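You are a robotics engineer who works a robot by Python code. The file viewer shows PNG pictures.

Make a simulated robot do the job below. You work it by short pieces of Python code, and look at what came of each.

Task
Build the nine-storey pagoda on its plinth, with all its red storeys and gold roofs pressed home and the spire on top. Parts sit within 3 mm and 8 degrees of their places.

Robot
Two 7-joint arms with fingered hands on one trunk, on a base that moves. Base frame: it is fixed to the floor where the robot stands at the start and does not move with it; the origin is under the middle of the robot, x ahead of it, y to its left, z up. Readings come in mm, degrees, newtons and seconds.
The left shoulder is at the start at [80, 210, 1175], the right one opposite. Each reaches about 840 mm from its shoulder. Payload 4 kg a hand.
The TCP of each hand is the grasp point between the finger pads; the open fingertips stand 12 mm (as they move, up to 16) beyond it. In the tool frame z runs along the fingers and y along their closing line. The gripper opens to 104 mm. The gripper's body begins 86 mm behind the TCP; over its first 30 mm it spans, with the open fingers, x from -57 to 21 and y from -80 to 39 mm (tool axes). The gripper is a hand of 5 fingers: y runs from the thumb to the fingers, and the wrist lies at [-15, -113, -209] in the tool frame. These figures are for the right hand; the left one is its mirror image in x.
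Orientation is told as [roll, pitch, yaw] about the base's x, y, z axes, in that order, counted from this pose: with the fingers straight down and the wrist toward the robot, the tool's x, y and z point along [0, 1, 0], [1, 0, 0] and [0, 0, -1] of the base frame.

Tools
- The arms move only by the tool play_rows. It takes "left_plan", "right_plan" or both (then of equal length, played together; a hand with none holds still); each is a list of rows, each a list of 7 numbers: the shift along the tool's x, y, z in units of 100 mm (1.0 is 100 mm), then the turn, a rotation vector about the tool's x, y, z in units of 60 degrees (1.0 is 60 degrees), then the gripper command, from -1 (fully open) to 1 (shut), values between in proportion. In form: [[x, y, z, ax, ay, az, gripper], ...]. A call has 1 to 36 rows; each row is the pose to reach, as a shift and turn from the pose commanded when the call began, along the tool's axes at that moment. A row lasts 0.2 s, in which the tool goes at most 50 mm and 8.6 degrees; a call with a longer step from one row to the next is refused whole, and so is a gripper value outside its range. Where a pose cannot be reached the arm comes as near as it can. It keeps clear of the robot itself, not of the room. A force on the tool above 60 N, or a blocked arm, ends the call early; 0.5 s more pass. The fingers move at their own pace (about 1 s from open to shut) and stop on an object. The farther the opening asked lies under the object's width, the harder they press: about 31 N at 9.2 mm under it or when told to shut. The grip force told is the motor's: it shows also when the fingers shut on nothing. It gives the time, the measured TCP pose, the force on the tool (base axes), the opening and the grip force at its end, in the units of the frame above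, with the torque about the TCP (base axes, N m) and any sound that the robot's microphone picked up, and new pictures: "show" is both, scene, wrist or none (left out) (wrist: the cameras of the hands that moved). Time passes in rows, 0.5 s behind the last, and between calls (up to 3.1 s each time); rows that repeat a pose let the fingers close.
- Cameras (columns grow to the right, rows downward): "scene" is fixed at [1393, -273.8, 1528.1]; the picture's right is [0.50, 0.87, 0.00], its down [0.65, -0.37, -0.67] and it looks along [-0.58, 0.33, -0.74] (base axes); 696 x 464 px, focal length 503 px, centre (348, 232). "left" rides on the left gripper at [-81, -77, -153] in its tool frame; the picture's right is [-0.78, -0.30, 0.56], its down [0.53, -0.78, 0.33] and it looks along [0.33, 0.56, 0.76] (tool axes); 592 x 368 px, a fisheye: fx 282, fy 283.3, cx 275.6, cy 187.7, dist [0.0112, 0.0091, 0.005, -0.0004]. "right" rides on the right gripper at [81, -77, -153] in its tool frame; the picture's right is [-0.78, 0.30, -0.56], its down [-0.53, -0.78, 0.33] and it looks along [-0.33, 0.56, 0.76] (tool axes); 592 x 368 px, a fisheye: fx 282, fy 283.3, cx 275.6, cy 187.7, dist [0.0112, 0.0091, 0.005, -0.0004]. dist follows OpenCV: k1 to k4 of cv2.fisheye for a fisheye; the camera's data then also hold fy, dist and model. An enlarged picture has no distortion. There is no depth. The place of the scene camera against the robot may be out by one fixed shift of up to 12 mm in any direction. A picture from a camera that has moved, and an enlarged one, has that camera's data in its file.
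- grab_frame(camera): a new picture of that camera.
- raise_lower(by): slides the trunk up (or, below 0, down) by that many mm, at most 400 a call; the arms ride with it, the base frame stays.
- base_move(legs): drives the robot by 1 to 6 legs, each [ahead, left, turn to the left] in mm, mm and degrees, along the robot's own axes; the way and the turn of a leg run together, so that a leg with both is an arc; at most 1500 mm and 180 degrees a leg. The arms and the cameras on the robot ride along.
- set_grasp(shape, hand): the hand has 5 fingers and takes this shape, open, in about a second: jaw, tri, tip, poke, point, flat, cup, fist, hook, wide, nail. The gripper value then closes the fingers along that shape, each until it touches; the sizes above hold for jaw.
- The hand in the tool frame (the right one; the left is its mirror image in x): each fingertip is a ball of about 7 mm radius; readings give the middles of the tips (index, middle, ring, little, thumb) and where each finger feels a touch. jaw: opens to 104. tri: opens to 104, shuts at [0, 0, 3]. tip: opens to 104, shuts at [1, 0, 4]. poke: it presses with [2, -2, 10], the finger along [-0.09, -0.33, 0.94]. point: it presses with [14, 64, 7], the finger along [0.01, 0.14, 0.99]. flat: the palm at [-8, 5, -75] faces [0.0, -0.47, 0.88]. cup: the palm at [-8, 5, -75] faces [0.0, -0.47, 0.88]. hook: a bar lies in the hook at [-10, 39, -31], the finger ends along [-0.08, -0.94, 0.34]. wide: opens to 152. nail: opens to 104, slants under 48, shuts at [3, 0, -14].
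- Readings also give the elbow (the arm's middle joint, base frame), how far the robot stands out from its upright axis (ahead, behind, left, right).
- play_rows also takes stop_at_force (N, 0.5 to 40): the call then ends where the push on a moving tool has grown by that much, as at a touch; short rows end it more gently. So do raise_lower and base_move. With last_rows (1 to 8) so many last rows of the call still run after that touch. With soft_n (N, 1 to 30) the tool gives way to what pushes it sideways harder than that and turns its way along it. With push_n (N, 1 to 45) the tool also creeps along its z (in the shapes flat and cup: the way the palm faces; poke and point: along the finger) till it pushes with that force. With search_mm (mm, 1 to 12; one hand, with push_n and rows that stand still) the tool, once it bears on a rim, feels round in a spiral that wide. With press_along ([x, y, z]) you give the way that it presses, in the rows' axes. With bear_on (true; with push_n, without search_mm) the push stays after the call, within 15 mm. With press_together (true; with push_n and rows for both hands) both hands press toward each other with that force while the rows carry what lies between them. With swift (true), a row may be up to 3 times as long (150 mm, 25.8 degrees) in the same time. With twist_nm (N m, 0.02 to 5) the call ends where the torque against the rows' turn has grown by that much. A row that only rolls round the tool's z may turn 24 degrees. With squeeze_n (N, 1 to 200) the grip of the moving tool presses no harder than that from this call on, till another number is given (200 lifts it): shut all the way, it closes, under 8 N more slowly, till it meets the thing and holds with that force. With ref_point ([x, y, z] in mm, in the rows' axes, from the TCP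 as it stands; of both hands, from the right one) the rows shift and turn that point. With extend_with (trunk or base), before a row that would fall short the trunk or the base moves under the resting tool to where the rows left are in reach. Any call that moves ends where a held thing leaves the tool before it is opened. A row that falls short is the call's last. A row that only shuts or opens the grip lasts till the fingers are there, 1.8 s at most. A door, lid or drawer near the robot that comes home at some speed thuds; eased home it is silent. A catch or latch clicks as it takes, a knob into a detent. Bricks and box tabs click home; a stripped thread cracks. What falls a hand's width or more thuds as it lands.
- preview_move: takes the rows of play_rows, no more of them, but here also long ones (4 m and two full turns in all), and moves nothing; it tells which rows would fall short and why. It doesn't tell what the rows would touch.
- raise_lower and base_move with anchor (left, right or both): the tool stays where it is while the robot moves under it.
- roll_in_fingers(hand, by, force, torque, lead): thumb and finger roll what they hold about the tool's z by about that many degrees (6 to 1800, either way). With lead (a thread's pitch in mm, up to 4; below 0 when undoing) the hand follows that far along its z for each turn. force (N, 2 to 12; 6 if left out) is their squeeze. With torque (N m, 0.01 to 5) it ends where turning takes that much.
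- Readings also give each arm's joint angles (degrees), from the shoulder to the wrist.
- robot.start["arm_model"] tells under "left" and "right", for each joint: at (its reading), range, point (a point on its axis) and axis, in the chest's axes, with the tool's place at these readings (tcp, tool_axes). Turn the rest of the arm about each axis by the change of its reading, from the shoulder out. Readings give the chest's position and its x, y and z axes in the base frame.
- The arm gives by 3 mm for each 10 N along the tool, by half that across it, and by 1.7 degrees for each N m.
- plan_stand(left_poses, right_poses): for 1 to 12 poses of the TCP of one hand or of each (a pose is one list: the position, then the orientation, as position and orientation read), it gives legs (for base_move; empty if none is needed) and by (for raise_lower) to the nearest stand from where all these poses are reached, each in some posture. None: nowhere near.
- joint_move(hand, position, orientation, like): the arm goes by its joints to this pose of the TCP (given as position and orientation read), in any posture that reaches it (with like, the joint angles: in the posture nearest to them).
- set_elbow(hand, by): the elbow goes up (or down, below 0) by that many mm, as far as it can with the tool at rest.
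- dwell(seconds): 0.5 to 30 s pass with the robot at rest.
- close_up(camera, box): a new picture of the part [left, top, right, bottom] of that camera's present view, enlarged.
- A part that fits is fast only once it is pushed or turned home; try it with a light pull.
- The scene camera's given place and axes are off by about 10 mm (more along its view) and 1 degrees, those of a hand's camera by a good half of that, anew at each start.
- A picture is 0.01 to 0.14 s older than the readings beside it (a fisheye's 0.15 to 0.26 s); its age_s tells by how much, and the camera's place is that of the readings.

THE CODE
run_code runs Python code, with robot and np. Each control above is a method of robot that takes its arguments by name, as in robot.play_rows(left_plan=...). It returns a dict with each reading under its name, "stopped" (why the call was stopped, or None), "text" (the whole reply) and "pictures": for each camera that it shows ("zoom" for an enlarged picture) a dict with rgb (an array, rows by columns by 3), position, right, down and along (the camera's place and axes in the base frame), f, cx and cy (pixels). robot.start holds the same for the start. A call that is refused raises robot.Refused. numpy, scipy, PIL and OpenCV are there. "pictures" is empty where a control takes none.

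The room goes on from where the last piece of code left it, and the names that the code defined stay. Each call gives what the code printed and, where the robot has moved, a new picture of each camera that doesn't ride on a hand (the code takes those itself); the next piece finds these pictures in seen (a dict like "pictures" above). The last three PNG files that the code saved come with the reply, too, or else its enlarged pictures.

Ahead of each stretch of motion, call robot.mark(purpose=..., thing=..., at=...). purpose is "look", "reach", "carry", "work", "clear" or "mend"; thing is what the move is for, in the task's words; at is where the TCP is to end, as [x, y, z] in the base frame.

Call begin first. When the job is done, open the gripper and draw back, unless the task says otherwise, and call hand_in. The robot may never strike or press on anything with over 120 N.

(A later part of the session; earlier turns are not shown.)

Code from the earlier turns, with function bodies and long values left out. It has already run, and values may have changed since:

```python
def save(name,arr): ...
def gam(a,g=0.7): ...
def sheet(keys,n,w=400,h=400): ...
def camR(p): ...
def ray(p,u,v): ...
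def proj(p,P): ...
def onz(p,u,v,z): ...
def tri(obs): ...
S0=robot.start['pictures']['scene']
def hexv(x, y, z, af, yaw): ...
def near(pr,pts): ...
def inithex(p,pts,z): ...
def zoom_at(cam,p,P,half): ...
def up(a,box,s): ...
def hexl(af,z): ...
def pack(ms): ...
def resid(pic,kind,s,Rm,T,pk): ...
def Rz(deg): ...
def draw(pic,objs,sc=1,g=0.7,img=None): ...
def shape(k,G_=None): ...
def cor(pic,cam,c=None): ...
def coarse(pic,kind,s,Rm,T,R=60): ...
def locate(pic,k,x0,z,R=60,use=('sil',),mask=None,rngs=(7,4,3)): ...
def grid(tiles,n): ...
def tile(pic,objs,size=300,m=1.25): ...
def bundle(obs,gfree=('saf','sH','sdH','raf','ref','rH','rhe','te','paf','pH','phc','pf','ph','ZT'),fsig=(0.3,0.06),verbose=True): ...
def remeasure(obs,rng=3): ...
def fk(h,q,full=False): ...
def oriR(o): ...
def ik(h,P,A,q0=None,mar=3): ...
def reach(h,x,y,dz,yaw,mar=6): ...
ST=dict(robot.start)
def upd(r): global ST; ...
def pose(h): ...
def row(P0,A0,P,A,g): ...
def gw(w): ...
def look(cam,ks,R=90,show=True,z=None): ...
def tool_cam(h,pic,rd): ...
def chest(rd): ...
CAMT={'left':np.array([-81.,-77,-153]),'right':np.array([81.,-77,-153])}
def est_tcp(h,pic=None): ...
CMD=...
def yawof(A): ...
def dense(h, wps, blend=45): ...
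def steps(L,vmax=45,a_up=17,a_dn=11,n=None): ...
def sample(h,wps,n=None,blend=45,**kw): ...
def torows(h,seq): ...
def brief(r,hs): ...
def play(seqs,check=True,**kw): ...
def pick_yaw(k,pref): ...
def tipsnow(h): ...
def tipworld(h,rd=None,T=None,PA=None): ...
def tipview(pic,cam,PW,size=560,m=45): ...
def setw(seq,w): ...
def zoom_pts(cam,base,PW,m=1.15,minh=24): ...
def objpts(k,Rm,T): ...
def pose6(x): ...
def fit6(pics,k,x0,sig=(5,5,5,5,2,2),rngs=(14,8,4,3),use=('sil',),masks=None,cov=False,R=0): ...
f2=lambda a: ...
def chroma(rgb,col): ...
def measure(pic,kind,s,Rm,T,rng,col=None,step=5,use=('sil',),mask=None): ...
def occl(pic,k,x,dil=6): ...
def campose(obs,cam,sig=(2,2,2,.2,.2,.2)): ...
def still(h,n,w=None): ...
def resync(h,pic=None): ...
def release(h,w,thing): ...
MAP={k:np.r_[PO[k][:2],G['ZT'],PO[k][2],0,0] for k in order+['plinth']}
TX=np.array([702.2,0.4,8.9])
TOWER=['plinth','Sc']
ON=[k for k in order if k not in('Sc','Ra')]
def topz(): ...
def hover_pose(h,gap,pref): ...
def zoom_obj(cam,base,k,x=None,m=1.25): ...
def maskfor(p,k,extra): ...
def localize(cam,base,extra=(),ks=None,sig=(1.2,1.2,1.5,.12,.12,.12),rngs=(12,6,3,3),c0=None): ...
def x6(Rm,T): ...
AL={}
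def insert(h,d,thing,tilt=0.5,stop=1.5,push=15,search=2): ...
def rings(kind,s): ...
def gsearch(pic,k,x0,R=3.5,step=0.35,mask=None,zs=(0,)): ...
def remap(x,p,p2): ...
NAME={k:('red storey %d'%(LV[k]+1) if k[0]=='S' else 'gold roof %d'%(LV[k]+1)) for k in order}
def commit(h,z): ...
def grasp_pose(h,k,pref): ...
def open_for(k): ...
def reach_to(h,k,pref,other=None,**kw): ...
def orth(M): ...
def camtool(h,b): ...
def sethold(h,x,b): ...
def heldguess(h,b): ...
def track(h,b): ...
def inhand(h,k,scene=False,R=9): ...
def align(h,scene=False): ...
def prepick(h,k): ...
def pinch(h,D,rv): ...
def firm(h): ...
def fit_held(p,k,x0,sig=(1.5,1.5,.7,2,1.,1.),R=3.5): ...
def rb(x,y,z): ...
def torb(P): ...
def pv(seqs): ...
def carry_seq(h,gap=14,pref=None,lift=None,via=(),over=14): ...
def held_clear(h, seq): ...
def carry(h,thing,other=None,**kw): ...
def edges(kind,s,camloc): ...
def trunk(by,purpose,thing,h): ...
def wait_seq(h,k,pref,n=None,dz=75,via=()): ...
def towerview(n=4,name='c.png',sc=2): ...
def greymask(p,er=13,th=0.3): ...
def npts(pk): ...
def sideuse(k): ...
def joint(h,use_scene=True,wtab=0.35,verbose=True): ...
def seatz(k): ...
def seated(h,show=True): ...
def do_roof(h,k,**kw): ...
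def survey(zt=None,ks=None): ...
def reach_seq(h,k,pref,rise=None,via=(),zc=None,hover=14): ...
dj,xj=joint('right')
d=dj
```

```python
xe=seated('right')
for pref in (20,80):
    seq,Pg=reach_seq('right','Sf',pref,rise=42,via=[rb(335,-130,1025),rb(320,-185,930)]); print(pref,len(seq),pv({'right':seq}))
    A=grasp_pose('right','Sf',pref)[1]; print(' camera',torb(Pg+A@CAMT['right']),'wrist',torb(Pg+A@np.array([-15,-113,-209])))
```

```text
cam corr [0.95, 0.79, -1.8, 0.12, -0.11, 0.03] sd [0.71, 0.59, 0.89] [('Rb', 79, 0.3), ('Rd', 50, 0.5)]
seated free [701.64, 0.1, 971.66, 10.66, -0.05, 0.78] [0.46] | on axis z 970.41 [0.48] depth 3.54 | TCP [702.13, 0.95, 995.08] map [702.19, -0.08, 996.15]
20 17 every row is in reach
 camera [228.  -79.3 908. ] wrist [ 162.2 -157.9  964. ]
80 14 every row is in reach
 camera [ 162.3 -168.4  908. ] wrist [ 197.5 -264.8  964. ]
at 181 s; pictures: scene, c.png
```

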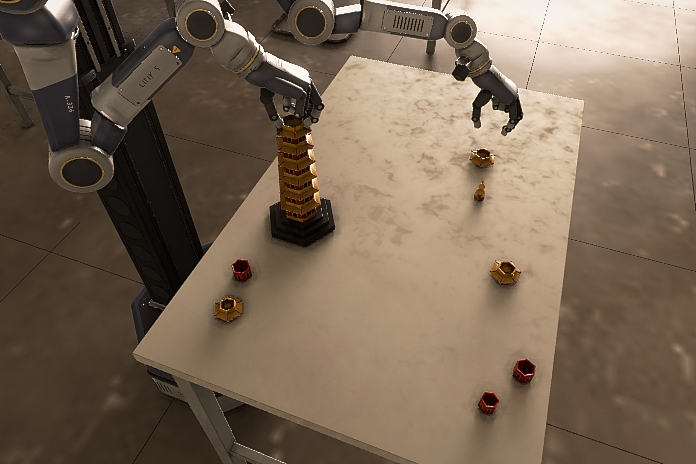

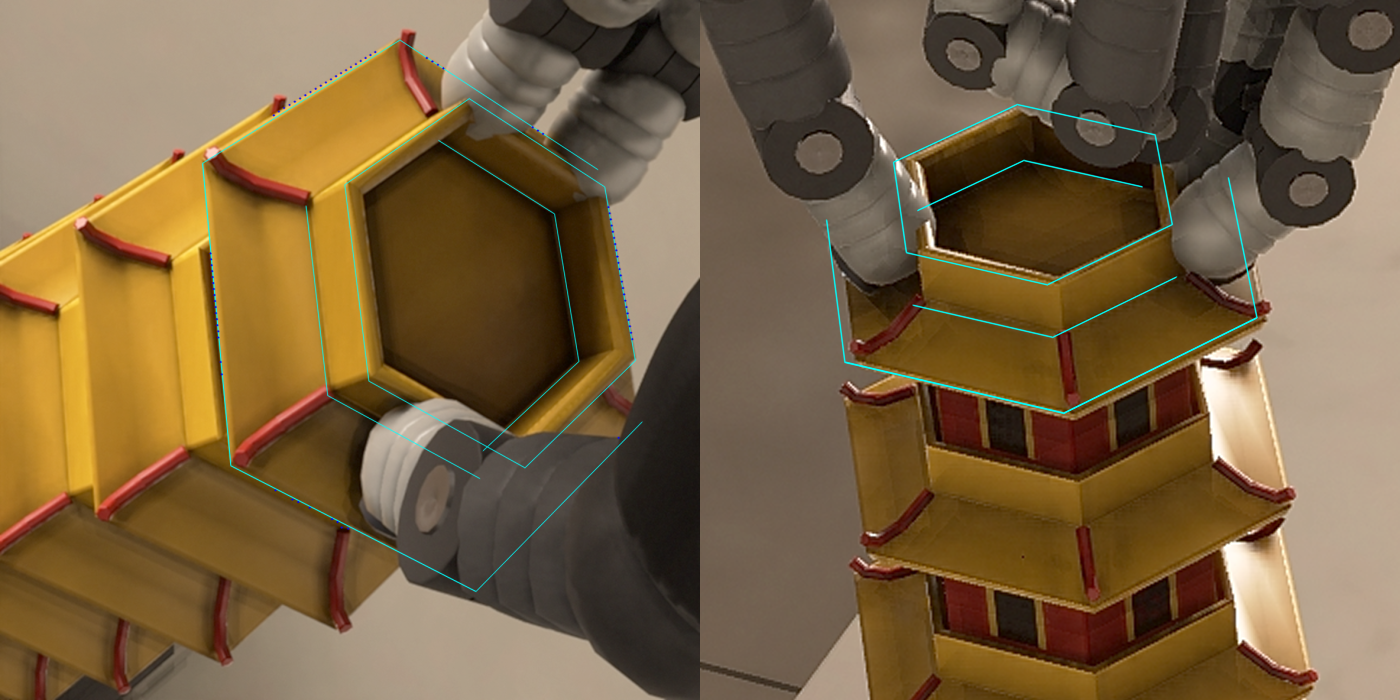

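```python
commit('right',xe[2])
release('right',51,NAME['Ri'])
r=reach_to('right','Sf',80,rise=42,via=[rb(335,-130,1025),rb(320,-185,930)])
```

```text
t 182.9 stopped None []
  right [702.2, 0.6, 994.0] [-0.3, -1.9, 69.6] cmd [702.2  -0.1 996.2] F [0.7, 0.9, 0.0] T [0.01, 0.0, -0.01] w 50.5 gf 0.1 tips [[9.0, 31.3, 4.0], [-8.2, 33.5, 3.9], [-0.2, -34.0, 3.3]] q [-24.3, -3.2, -17.8, 128.1, -8.5, -86.6, 9.1] elb [633.1, -350.6, 1011.7]
  | left_mean force: [0.13, -0.3, -0.06]
  | right_mean force: [-0.26, -0.34, 1.39]
  | right joints allow a turn about the tool's z of: [50.0, -240.0]
t 186.0 stopped None []
  right [777.6, -166.4, 766.0] [0.1, 0.0, 80.0] cmd [ 777.2 -167.1  769. ] F [-0.3, -1.8, -0.1] T [0.0, 0.03, -0.01] w 50.5 gf 0.0 tips [[9.0, 31.3, 4.0], [-8.2, 33.5, 3.9], [-0.2, -34.0, 3.3]] q [3.9, -29.1, 9.8, 99.2, 42.7, -53.6, -73.1] elb [513.1, -409.3, 1058.5]
  | right joints allow a turn about the tool's z of: [30.0, -120.0]
at 186 s; pictures: scene
```

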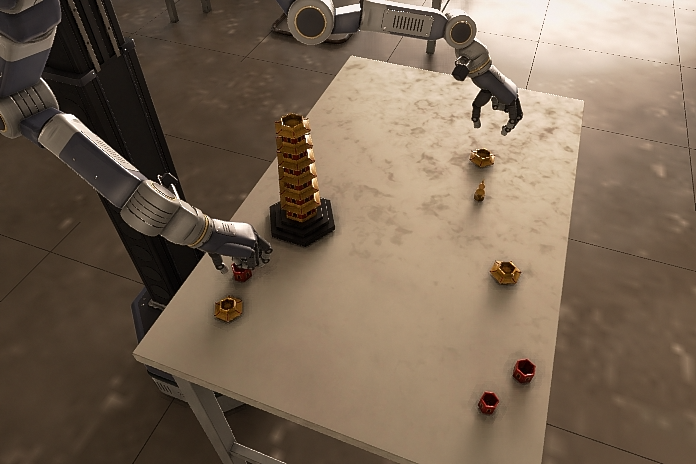

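```python
sv=survey(); zt=towerview(6,'a.png'); D,rv=prepick('right','Sf'); print(np.degrees(rv))
```

```text
Ra [702.93, 0.4, 785.5, 8.62] toward cam 0.62 right 0.27 [97] [0.09] 0.55
Rc [702.94, 0.37, 823.9, 8.75] toward cam 0.64 right 0.24 [97] [0.14] 0.61
Rh [703.16, 0.31, 861.7, 8.85] toward cam 0.87 right 0.27 [93] [0.12] 0.61
Rg [703.3, 0.31, 898.59, 10.41] toward cam 1.0 right 0.32 [91] [0.15] 0.65
Rd [703.53, 0.27, 934.67, 10.62] toward cam 1.22 right 0.37 [96] [0.09] 0.65
Ri [703.5, 0.24, 969.94, 9.84] toward cam 1.2 right 0.33 [100] [0.39] 0.81
cam corr [1.75, 0.67, -1.93, 0.04, -0.1, 0.09] sd [0.27, 0.23, 0.32] [('Sh', 78, 0.4), ('Re', 64, 1.0), ('Si', 63, 0.3), ('Rf', 38, 0.3), ('Sf', 98, 0.5)]
roof [776.07, -168.36, 726.34, 20.11, -0.0, -0.02] [0.68] to go [-2.03, -0.21, -13.9] Pc-CMD [0.26, 1.68, -2.32] rot [-0.02, 0.08, -0.07] tips [[8.1, 33.2, 7.0], [-9.0, 34.2, 7.0], [-0.3, -32.3, 6.0]]
[ 0.  -0.1  0.1]
at 186 s; pictures: scene, a.png, b.png
```

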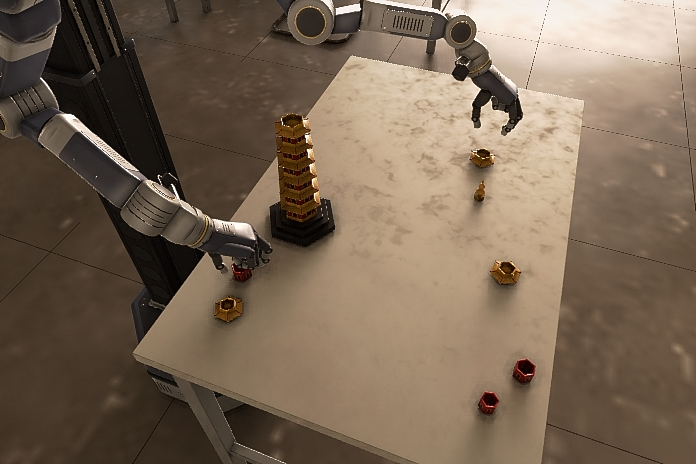

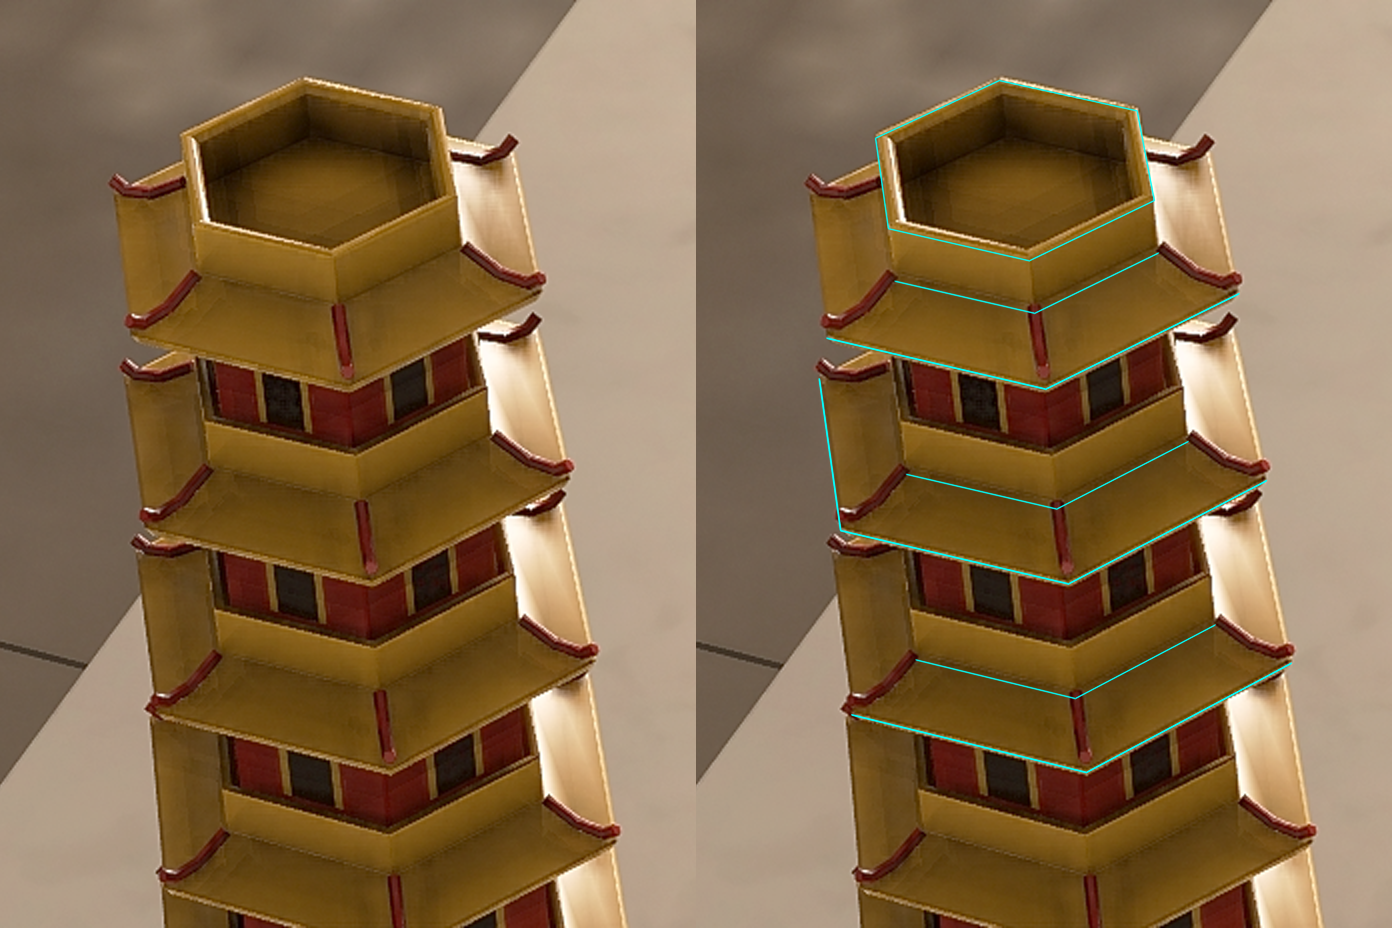

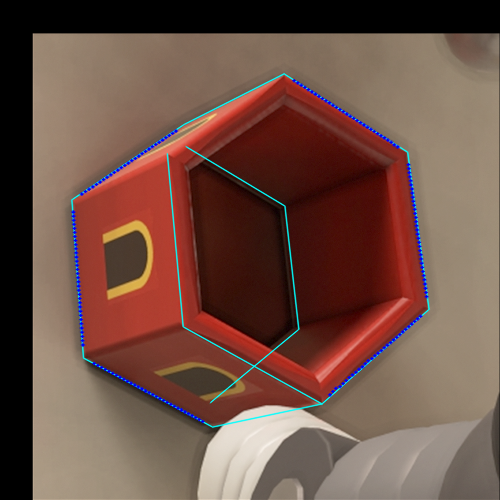

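```python
MAP['Ri'][[0,1,3]]=[702.7,0.45,9.9]; TX[:]=[702.7,0.45,9.7]
r=pinch('right',D,rv); x=inhand('right','Sf')
seq,hov=carry_seq('right',lift=830,via=[rb(325,-180,950),rb(340,-115,1040)]); print(pv({'right':seq}),held_clear('right',seq),hov)
if firm('right') and 'every' in pv({'right':seq}): r=carry('right',NAME['Sf'],lift=830,via=[rb(325,-180,950),rb(340,-115,1040)])
```

```text
t 188.7 stopped None []
  right [774.5, -166.6, 752.4] [0.1, 0.0, 80.0] cmd [ 775.2 -167.3  755.1] F [-0.6, 0.2, -0.7] T [0.03, -0.02, 0.01] w 26.5 gf 20.4 tips [[8.9, 19.7, 3.7], [-8.4, 20.1, 3.6], [0.8, -24.2, 2.5]] q [3.7, -28.7, 9.6, 96.4, 43.7, -51.6, -74.8] elb [509.9, -405.4, 1055.2]
  | left_mean force: [0.07, 0.09, -0.01]
  | right_mean force: [-0.07, -0.13, 0.09]
  | right_touch: [[8.3, 14.7, 3.7], [-8.2, 14.3, 4.6], -, -, [0.2, -19.6, 2.9]]
  | right joints allow a turn about the tool's z of: [30.0, -140.0]
in hand Sf [775.19, -166.18, 728.36, 18.13, -1.05, -0.14] {'n': [149], 'med': [0.18], 'sd': [0.1, 0.1, 0.26, 0.34, 0.49, 0.6]} moved [-0.88, 2.18, 2.02, -1.98, -1.05, -0.12] ([0.0, 3.0, 0.0], np.float64(1.17))
 tool T [0.38, -0.7, 26.06] Pc-CMD [0.49, 1.76, -0.66] rot [-0.04, 0.06, -0.15]
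every row is in reach 14.0 [ 703.3    1.  1030.1]
hover [ 703.3    1.  1030.1] clear 14.0
t 191.9 stopped None []
  right [705.5, 1.4, 1027.5] [0.1, -0.2, 71.8] cmd [ 703.3    1.  1030.1] F [-0.3, -0.5, -0.3] T [0.0, 0.03, 0.05] w 26.5 gf 19.8 tips [[9.4, 19.3, 3.6], [-7.4, 19.4, 4.4], [0.8, -24.2, 2.5]] q [-21.8, 5.8, -19.3, 130.0, -3.7, -98.6, 7.7] elb [657.1, -307.5, 1010.5]
  | right_touch: [[9.5, 14.6, 3.9], [-7.7, 14.5, 3.8], -, -, [-0.1, -19.6, 3.2]]
  | right joints allow a turn about the tool's z of: [40.0, -240.0]
at 192 s; pictures: scene, b.png
```

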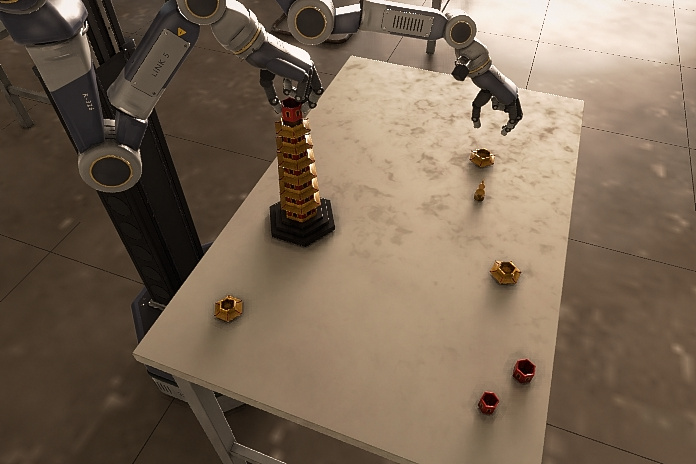

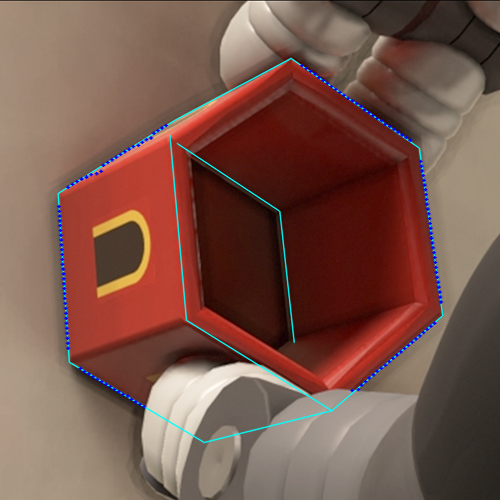

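```python
d=align('right'); dj,xj=joint('right')
```

```text
held [704.51, 1.47, 1001.15, 11.12, -1.56, 0.96] {'n': [141], 'med': [0.16], 'sd': [0.16, 0.11, 0.25, 0.43, 0.3, 0.26], 'search': ([0.0, 0.0, 0.0], np.float64(1.45))} slip [-0.04, -0.13, -0.28, 1.39, -0.59, 0.88]
cam corr [1.42, 0.74, -1.21, 0.05, 0.08, 0.15] sd [0.4, 0.29, 0.39] [('Rb', 78, 0.7), ('Rd', 41, 0.7), ('Ri', 101, 0.3)]
by map: dx,dy,gap,dyaw [-2.48, 0.33, 12.47, -1.54] tilt [-1.7, 0.95] Pc-CMD [1.86, 1.12, -2.59] rot [0.07, 0.04, 0.03]
 scene search ([0.9, 0.6, 0.0], np.float64(1.15))
joint True dx,dy,gap,dyaw [-2.63, 0.02, 12.24, -2.09] tilt [-1.17, 0.89] sd [0.13, 0.14, 0.14, 0.58] c [1.63, 0.31, -1.57, 0.12, 0.12, 0.1] sh [0.81, 1.54] {'held': (142, 0.62), 'hRh': (77, 2.38), 'hRg': (81, 2.5), 'hRd': (96, 2.44), 'hRi': (155, 0.34), 'tRb': (78, 0.78), 'Sheld': (73, 0.62), 'SRd': (122, 0.31), 'SRi': (99, 0.34)}
at 192 s; pictures: a.png
```

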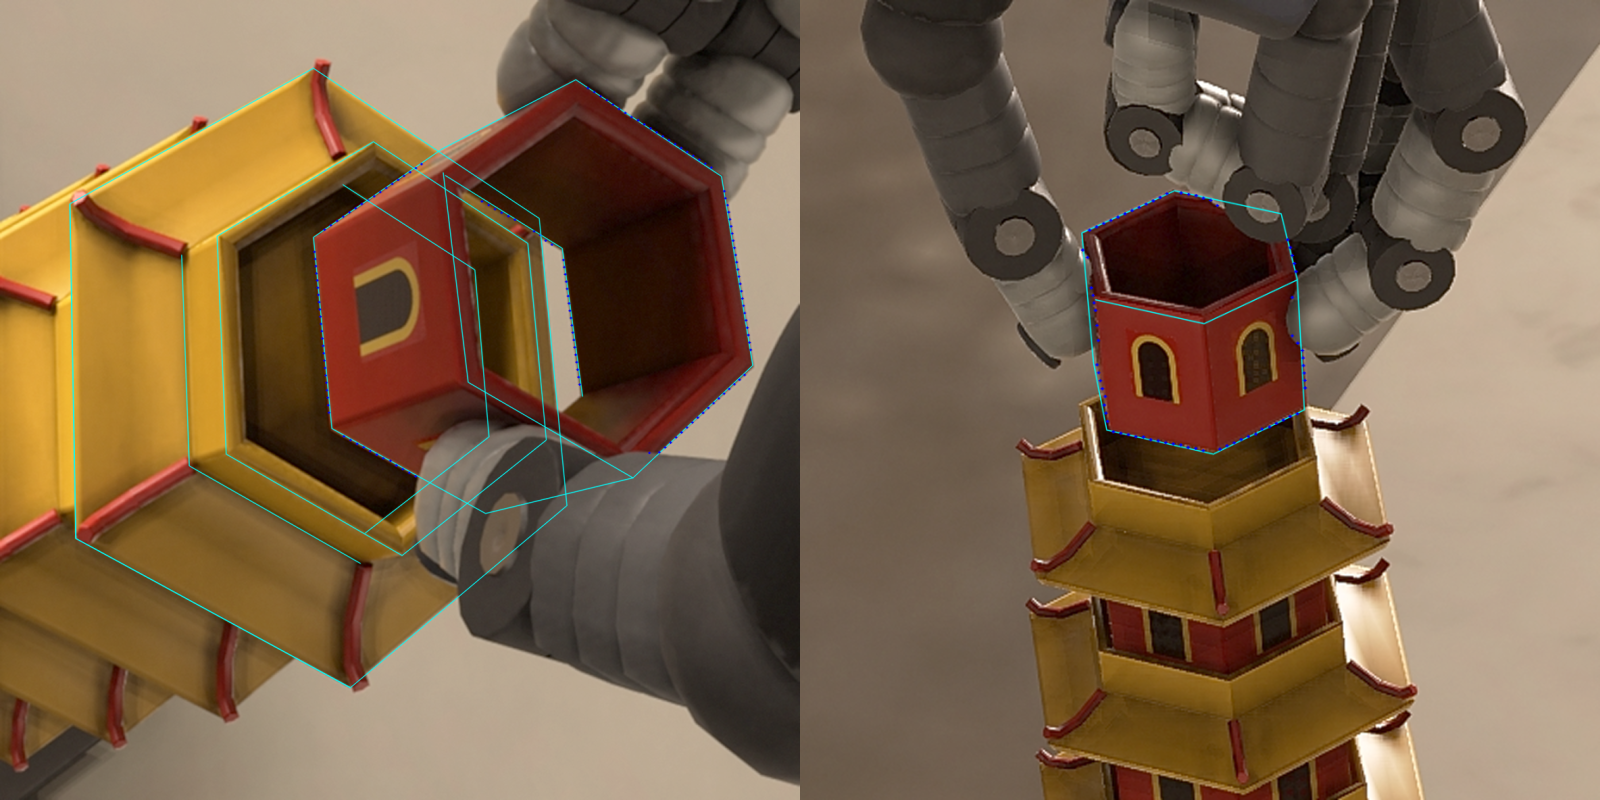

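```python
AL['x']=xj; d=0.7*dj+0.3*d
r=insert('right',d,NAME['Sf'],tilt=0.4)
```

```text
t 193.0 stopped None []
  right [701.3, 2.2, 1016.5] [0.1, -0.5, 69.9] cmd [ 700.6    0.9 1019.3] F [0.0, -0.3, 0.3] T [0.0, 0.02, -0.06] w 26.5 gf 19.7 tips [[9.4, 19.3, 3.6], [-7.4, 19.4, 4.4], [0.8, -24.2, 2.5]] q [-22.7, 3.1, -20.2, 129.5, -6.7, -95.5, 9.9] elb [651.6, -322.2, 1010.4]
  | right_touch: [[9.4, 14.4, 4.7], [-8.2, 14.4, 4.1], -, -, [-0.7, -19.7, 2.8]]
  | right joints allow a turn about the tool's z of: [40.0, -240.0]
t 195.2 stopped stopped in row 1 (right hand): it sank and bears again, or is held from two sides; the commanded pose is now the measured one [('heard', 'snap')]
  right [702.8, 2.3, 1006.8] [-0.1, 0.1, 69.5] cmd [ 700.6    0.9 1019.3] F [-1.2, -1.6, 4.1] T [0.0, 0.03, 0.01] w 25.8 gf 20.0 tips [[9.4, 19.3, 3.6], [-10.6, 20.1, 3.7], [-1.3, -24.3, 3.1]] q [-22.5, 1.9, -20.1, 128.2, -7.2, -93.6, 10.0] elb [647.7, -328.0, 1006.2]
  | left_mean force: [0.1, 0.12, 0.04]
  | right_mean force: [-0.2, -0.26, 5.61]
  | right_touch: [[8.0, 15.0, 3.7], [-8.9, 14.4, 4.3], -, -, [-1.2, -18.9, 2.4]]
  | right joints allow a turn about the tool's z of: [40.0, -240.0]
  | the right tool went since the first touch: [1.3, 0.7, -0.2]
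  | heard: snap
  | stopped in row 1 (right hand): it sank and bears again, or is held from two sides; the commanded pose is now the measured one
sank 9.7
at 195 s; pictures: scene
```

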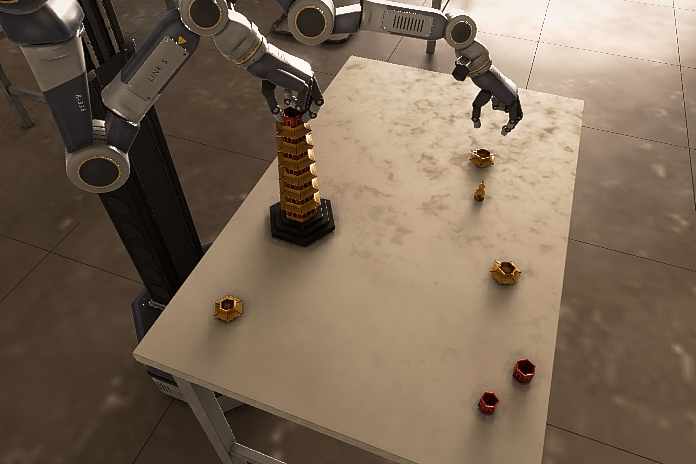

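```python
xe=seated('right')
```

```text
cam corr [0.66, 1.77, -0.8, 0.1, -0.09, -0.01] sd [0.6, 0.34, 0.51] [('Rb', 79, 0.4), ('Rd', 53, 0.3), ('Ri', 50, 0.5)]
seated free [703.14, 0.45, 982.36, 10.76, -0.54, -0.13] [0.43] | on axis z 982.82 [1.0] depth 7.2 | TCP [701.9, 2.7, 1007.69] map [702.29, 1.49, 1008.31]
at 195 s; pictures: c.png
```

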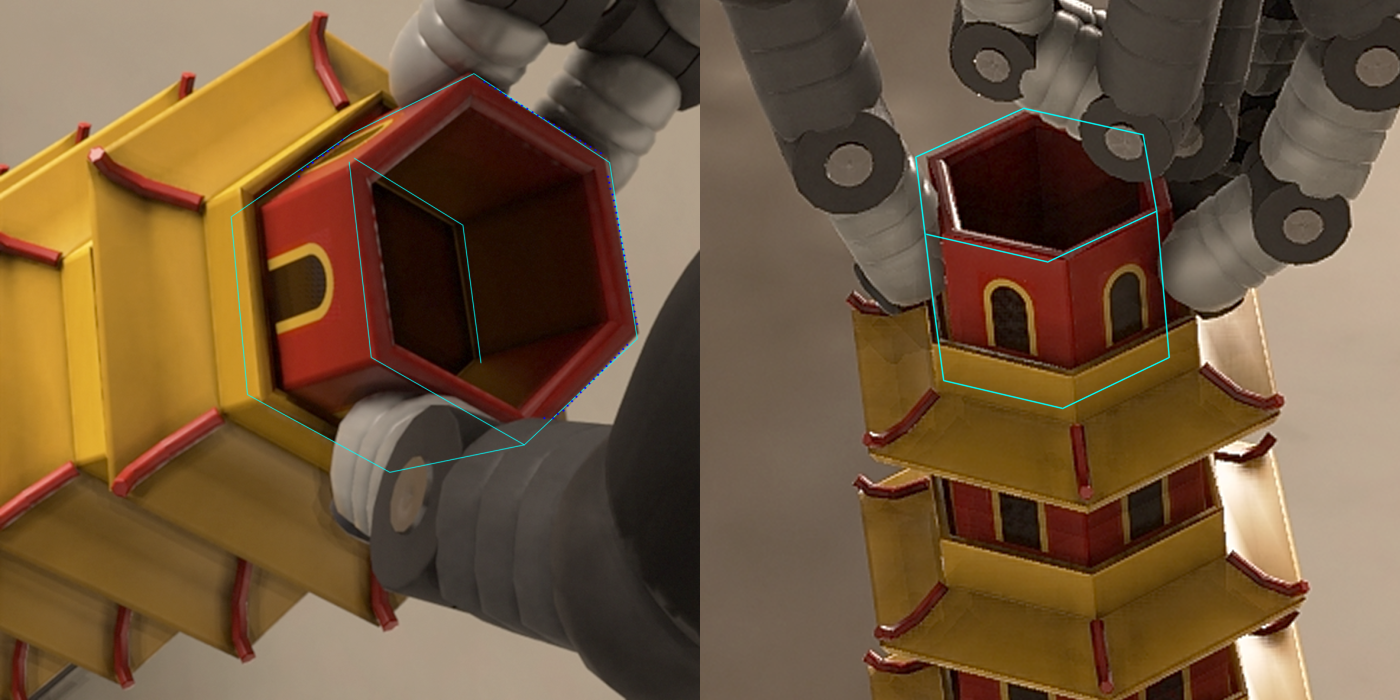

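```python
commit('right',xe[2])
release('right',48,NAME['Sf'])
P,A,w=CMD['right']; Ap=oriR([0,0,48])
sr=setw(sample('right',[([P[0],P[1],P[2]+40],oriR([0,0,yawof(A)]),0),(rb(410,-120,1040),Ap,0),(rb(540,-230,950),Ap,0)]),48)
CMD['left'][0]=CMD['left'][0]+[1.5,-1,0]
Pg,Ag=grasp_pose('left','Rb',40); wl=CMD['left'][2]
sl=setw(sample('left',[(Pg+[0,0,14],Ag,0)],n=len(sr)-1,a_up=5,a_dn=3),wl)
ON.remove('Rb'); robot.mark(purpose='reach',thing=NAME['Rb'],at=Pg.tolist())
r=play({'left':sl,'right':sr})
```

```text
t 197.6 stopped None []
  right [702.4, 2.5, 1006.8] [-0.1, 0.1, 69.4] cmd [ 702.3    1.5 1008.3] F [-0.2, 0.1, -0.9] T [-0.02, 0.01, 0.0] w 47.8 gf 0.1 tips [[8.7, 30.5, 3.8], [-9.1, 30.9, 4.2], [-0.3, -33.6, 3.6]] q [-22.6, 1.9, -20.2, 128.2, -7.3, -93.6, 10.2] elb [647.7, -328.0, 1006.2]
  | left_mean force: [-0.17, 0.12, 0.02]
  | right_mean force: [-0.27, -0.01, 0.72]
  | right joints allow a turn about the tool's z of: [40.0, -240.0]
t 200.5 stopped None []
  left [743.0, 473.1, 766.5] [-0.3, -0.2, 42.6] cmd [741.1 474.1 765.3] F [-0.5, 0.7, 0.7] T [-0.01, 0.02, 0.04] w 45.8 gf 0.0 tips [[-7.6, 30.1, 4.3], [8.8, 30.6, 3.5], [0.3, -31.0, 2.6]] q [13.6, 45.3, 13.8, 20.5, 8.5, -30.4, -29.2] elb [501.8, 166.2, 1086.5]
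  right [1014.7, -36.8, 948.0] [0.1, -0.1, 48.0] cmd [1014.8  -36.3  950. ] F [-0.2, 0.4, -0.3] T [-0.02, 0.0, -0.02] w 47.8 gf 0.0 tips [[8.7, 30.5, 3.8], [-9.1, 30.9, 4.2], [-0.3, -33.6, 3.6]] q [6.0, 20.2, 3.1, 93.1, 9.9, -77.6, -16.7] elb [717.8, -268.2, 1021.5]
  | left joints allow a turn about the tool's z of: [10.0, -10.0]
  | right joints allow a turn about the tool's z of: [180.0, -160.0]
at 200 s; pictures: scene
```

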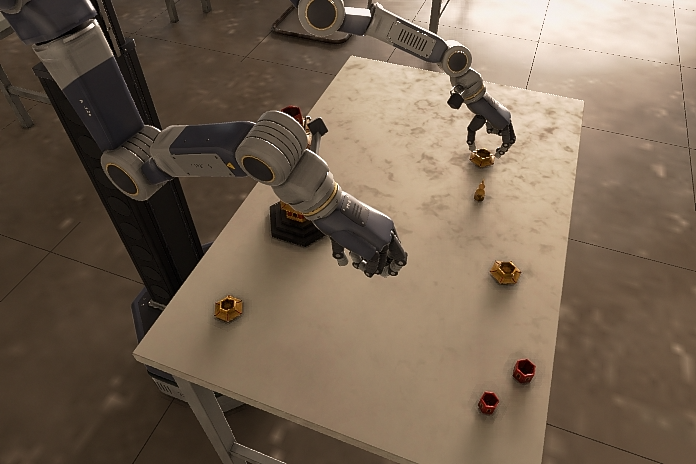

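```python
def storeytop():
    t=TOWER[-1]; z=zoom_pts('scene',S0,objpts(t,*pose6(MAP[t]))); ps=cor(z,'scene'); kind,s=shape(t)
    m=np.zeros(ps['rgb'].shape[:2],np.uint8); v=proj(ps,MAP[t][:3]+[0,0,10])[0][1]; m[int(v):]=1
    x,pks,st=fit6([ps],t,MAP[t],sig=(3,3,.02,3,.02,.02),rngs=(5,3,3),masks=[m]); print(t,f2(x[:4]),st); return x
sv=survey(ks=['Rd','Ri']); storeytop(); zt=towerview(6,'a.png')
r=do_roof('left','Rb')
seq,hov=carry_seq('left',lift=900,via=[rb(420,100,1052)]); print(pv({'left':seq}),held_clear('left',seq),hov)
```

```text
Rd [702.62, 0.4, 934.67, 9.84] toward cam 0.33 right 0.15 [27] [1.68] 1.37
Ri [703.39, 0.25, 969.94, 9.96] toward cam 1.11 right 0.3 [11] [0.13] 2.81
Sf [702.48, 0.39, 982.12, 11.61] {'n': [30], 'med': [0.2], 'sd': [0.28, 0.27, 0.02, 1.66, 0.02, 0.02]}
cam corr [0.83, -0.43, 0.84, -0.03, -0.03, -0.02] sd [0.52, 0.53, 0.49] [('Rb', 122, 0.2)]
roof [741.1, 474.06, 726.38, -17.05, -0.0, -0.0] [0.2] to go [-1.81, 0.44, -13.4] Pc-CMD [0.98, -0.4, 0.35] rot [0.01, -0.12, 0.03] tips [[-7.9, 30.6, 2.3], [8.4, 32.1, 2.3], [-0.5, -30.5, 1.3]]
t 203.2 stopped None []
  left [739.6, 474.0, 754.0] [-0.3, -0.2, 42.6] cmd [739.3 474.5 751.9] F [0.4, 0.4, 0.0] T [-0.01, 0.0, 0.01] w 29.2 gf 19.3 tips [[-8.4, 21.7, 3.6], [8.6, 20.4, 3.9], [-0.2, -23.6, 2.6]] q [14.6, 46.8, 14.1, 15.2, 9.8, -27.0, -31.7] elb [502.6, 171.4, 1090.1]
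  | left_mean force: [-0.06, -0.01, 0.12]
  | left_touch: [[-8.5, 16.5, 4.0], [8.8, 16.8, 3.3], -, -, [-0.2, -18.6, 3.1]]
  | right_mean force: [-0.08, 0.14, -0.03]
  | left joints allow a turn about the tool's z of: [0.0, 0.0]
in hand Rb [741.37, 474.74, 726.49, -16.98, -0.27, 0.1] {'n': [85], 'med': [0.08], 'sd': [0.17, 0.35, 0.71, 0.36, 0.46, 0.68]} moved [0.27, 0.68, 0.11, 0.06, -0.26, 0.1] ([0.5, 0.5, 0.0], np.float64(1.15))
 tool T [-0.13, 0.99, 25.14] Pc-CMD [1.18, -0.35, -0.26] rot [0.02, -0.27, -0.0]
every row is in reach 14.0 [ 701.7    0.4 1047.5]
at 203 s; pictures: scene, a.png, b.png
```

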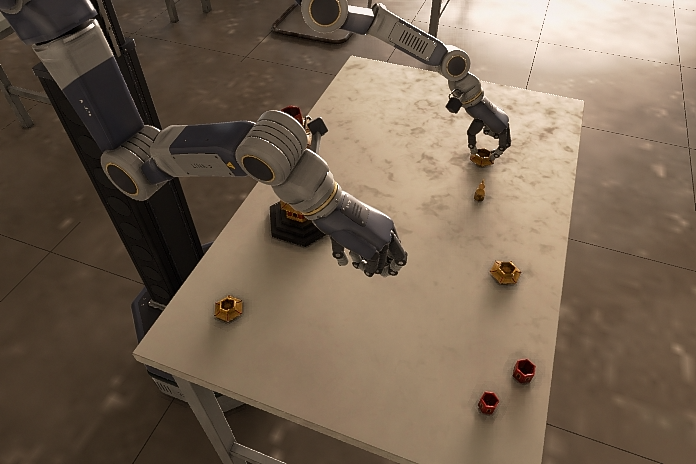

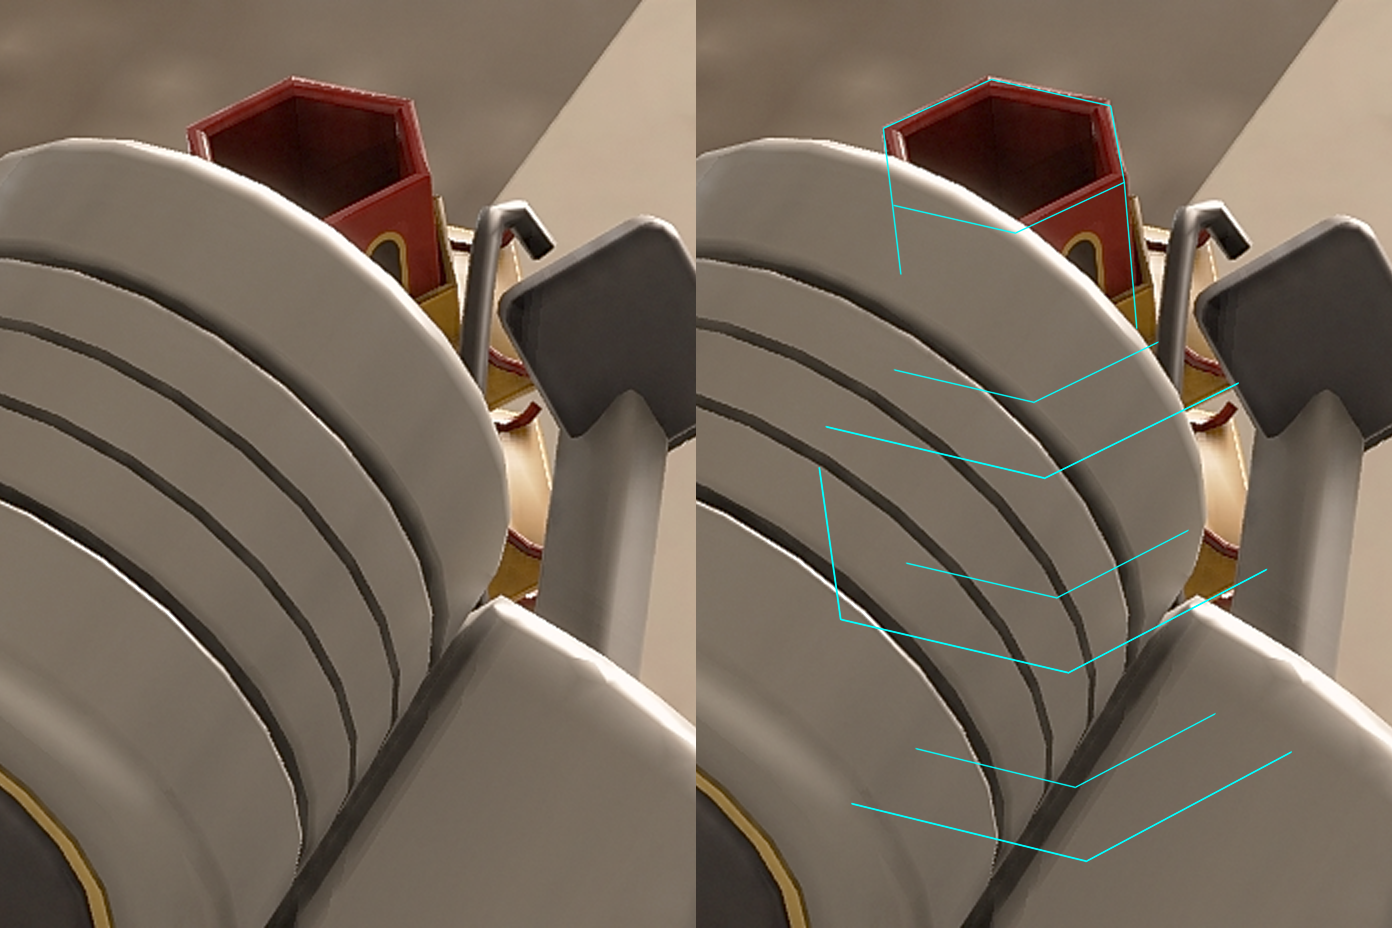

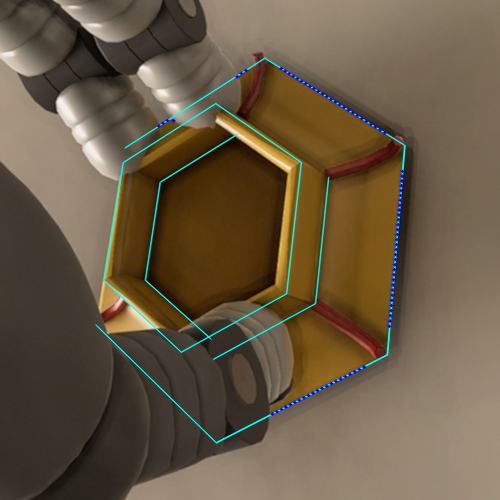

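```python
TX[2]=10.1; MAP['Sf'][3]=10.6
r=carry('left',NAME['Rb'],lift=900,via=[rb(420,100,1052)])
```

```text
hover [ 701.7    0.4 1047.5] clear 14.0
t 208.0 stopped None []
  left [700.4, -0.8, 1048.1] [-0.1, 0.0, 9.8] cmd [ 701.7    0.4 1047.5] F [0.0, 0.2, -0.5] T [-0.02, 0.05, -0.02] w 28.9 gf 20.0 tips [[-8.9, 20.9, 4.0], [8.6, 20.4, 3.9], [-0.5, -23.3, 1.5]] q [-28.7, 10.8, -15.7, 131.0, -6.5, -105.3, 11.7] elb [412.3, 21.7, 1010.1]
  | left_touch: [[-9.7, 17.4, 4.2], [8.2, 17.5, 4.1], -, -, [-0.1, -17.6, 3.4]]
  | left joints allow a turn about the tool's z of: [240.0, -30.0]
at 208 s; pictures: scene
```

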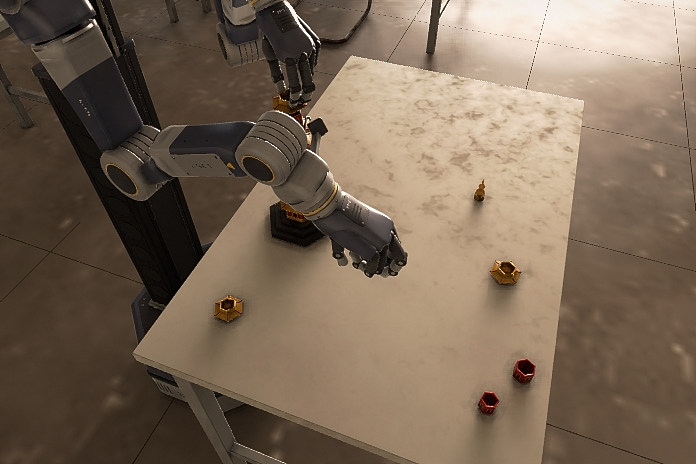

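```python
d=align('left'); dj,xj=joint('left')
```

```text
held [701.12, 0.11, 1022.45, -50.44, -0.3, 0.44] {'n': [171], 'med': [0.16], 'sd': [0.23, 0.17, 0.52, 0.24, 0.46, 0.47], 'search': ([0.7, 0.0, 0.0], np.float64(1.25))} slip [0.2, -0.17, 0.12, -0.71, -0.18, 0.01]
cam corr [0.3, -1.14, 0.14, -0.08, 0.02, 0.0] sd [0.29, 0.35, 0.32] [('Sh', 56, 0.3), ('Si', 53, 0.2), ('Rf', 136, 0.3), ('Ri', 43, 0.6), ('Sf', 20, 1.4)]
by map: dx,dy,gap,dyaw [0.32, 1.01, 14.24, 0.57] tilt [-0.3, 0.37] Pc-CMD [-1.75, -0.17, -0.06] rot [-0.03, 0.07, 0.18]
 scene search ([-0.3, 0.6, 0.0], np.float64(1.01))
joint True dx,dy,gap,dyaw [0.13, 0.59, 13.98, 0.83] tilt [0.75, -0.05] sd [0.21, 0.19, 0.32, 0.35] c [0.25, -0.93, 0.3, -0.1, -0.0, 0.03] sh [0.33, 0.8] {'held': (143, 0.54), 'hRh': (73, 0.79), 'hRg': (87, 1.15), 'hRd': (88, 0.89), 'hRi': (99, 0.8), 'tSh': (56, 0.2), 'tSi': (53, 0.28), 'tRf': (136, 0.51), 'Sheld': (98, 0.97), 'SRd': (10, 0.74), 'SRi': (14, 0.65)}
at 208 s; pictures: a.png
```

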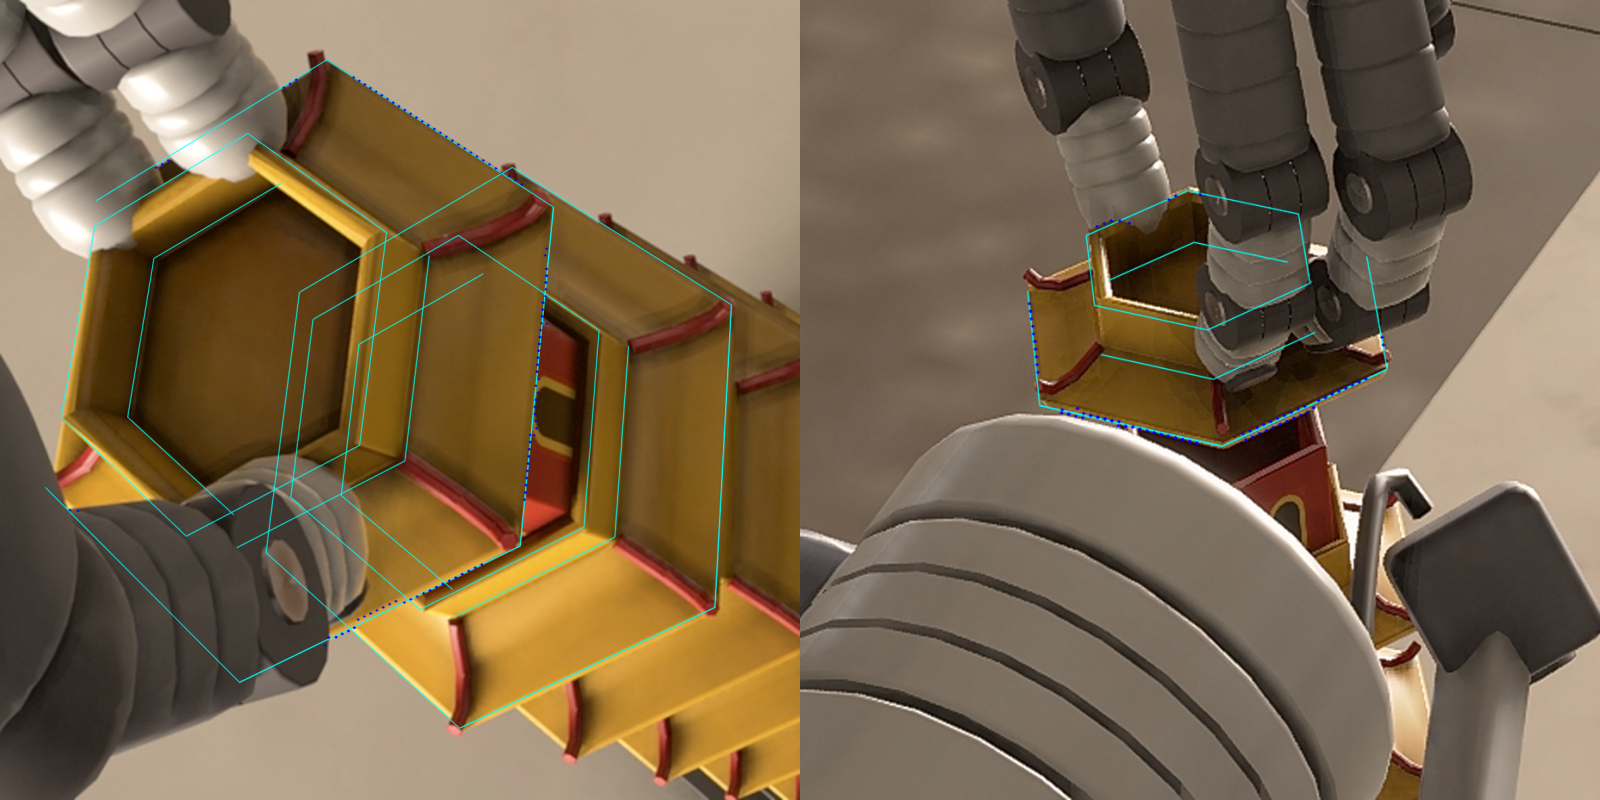

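```python
AL['x']=(xj+AL['x'])/2; d=0.4*dj+0.6*d
r=insert('left',d,NAME['Rb'],tilt=0.3)
```

```text
t 209.1 stopped None []
  left [700.5, 1.0, 1036.1] [0.2, -0.2, 10.2] cmd [ 701.9    1.3 1034.9] F [0.4, -0.2, -0.4] T [0.02, 0.0, -0.04] w 28.9 gf 20.2 tips [[-8.9, 20.9, 4.0], [8.6, 20.4, 3.9], [-0.5, -23.3, 1.5]] q [-28.6, 7.8, -16.0, 130.2, -7.8, -101.6, 11.8] elb [398.0, 14.7, 1009.7]
  | left_touch: [[-9.6, 16.9, 3.9], [8.2, 17.1, 3.9], -, -, [-0.2, -18.7, 3.9]]
  | left joints allow a turn about the tool's z of: [240.0, -30.0]
t 211.1 stopped stopped in row 1 (left hand): it sank and bears again, or is held from two sides; the commanded pose is now the measured one [('heard', 'snap')]
  left [702.6, 2.8, 1029.8] [-0.4, -0.7, 10.4] cmd [ 701.9    1.3 1034.9] F [-0.7, -0.8, 3.9] T [0.0, 0.08, -0.02] w 30.0 gf 20.0 tips [[-8.6, 21.0, 3.2], [9.3, 20.8, 3.6], [0.1, -24.5, 1.3]] q [-28.0, 6.1, -15.6, 130.0, -7.3, -99.0, 11.5] elb [387.6, 17.2, 1009.4]
  | left_mean force: [-0.04, -0.13, 6.26]
  | left_touch: [[-7.2, 17.4, 2.8], [9.4, 16.7, 2.5], -, -, [-0.2, -18.6, 2.2]]
  | right_mean force: [-0.11, 0.08, 0.01]
  | left joints allow a turn about the tool's z of: [240.0, -40.0]
  | the left tool went since the first touch: [1.2, 0.7, -0.4]
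  | heard: snap
  | stopped in row 1 (left hand): it sank and bears again, or is held from two sides; the commanded pose is now the measured one
sank 6.3
at 211 s; pictures: scene
```

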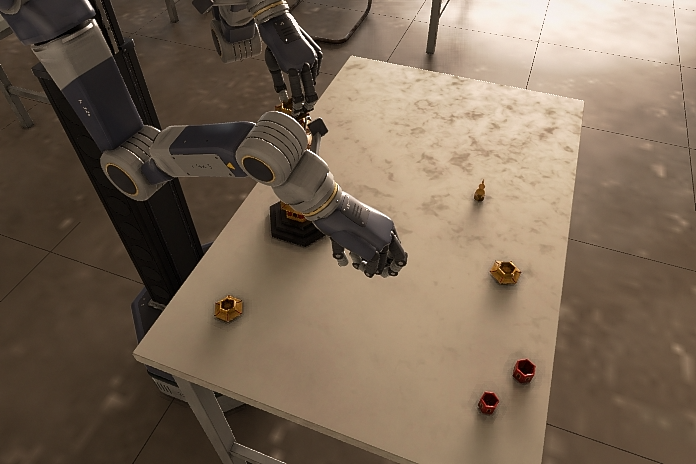

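```python
xe=seated('left')
print(ST['chest position'],ST['left_elbow'],torb(ST['left_elbow']))
for dz in (-250,-280,-310):
  for x_ in (310,290,270,250,230):
    P0,A0,w=CMD['left']; print(dz,x_,pv({'left':[(rb(330,0,1309+dz),oriR([0,0,9.5]),w),(rb(x_,0,1309+dz),oriR([0,0,9.5]),w)]})[:130])
```

```text
cam corr [0.89, 0.9, 0.96, -0.04, 0.05, 0.02] sd [0.3, 0.4, 0.36] [('Sh', 58, 0.2), ('Si', 56, 0.3), ('Rf', 140, 0.4), ('Ri', 54, 2.5)]
seated free [702.74, 1.2, 1004.24, 10.22, -0.1, 0.2] [0.12] | on axis z 1005.77 [2.92] depth 2.63 | TCP [701.76, 1.77, 1029.5] map [702.26, 1.64, 1026.18]
[451.6, -202.8, 1308.7] [387.6, 17.2, 1009.4] [  90.1  210.2 1009.4]
-250 310 every row is in reach
-250 290 every row is in reach
-250 270 every row is in reach
-250 250 every row is in reach
-250 230 every row is in reach
-280 310 every row is in reach
-280 290 every row is in reach
-280 270 every row is in reach
-280 250 every row is in reach
-280 230 every row is in reach
-310 310 every row is in reach
-310 290 every row is in reach
-310 270 every row is in reach
-310 250 every row is in reach
-310 230 every row is in reach
at 211 s; pictures: scene, c.png
```

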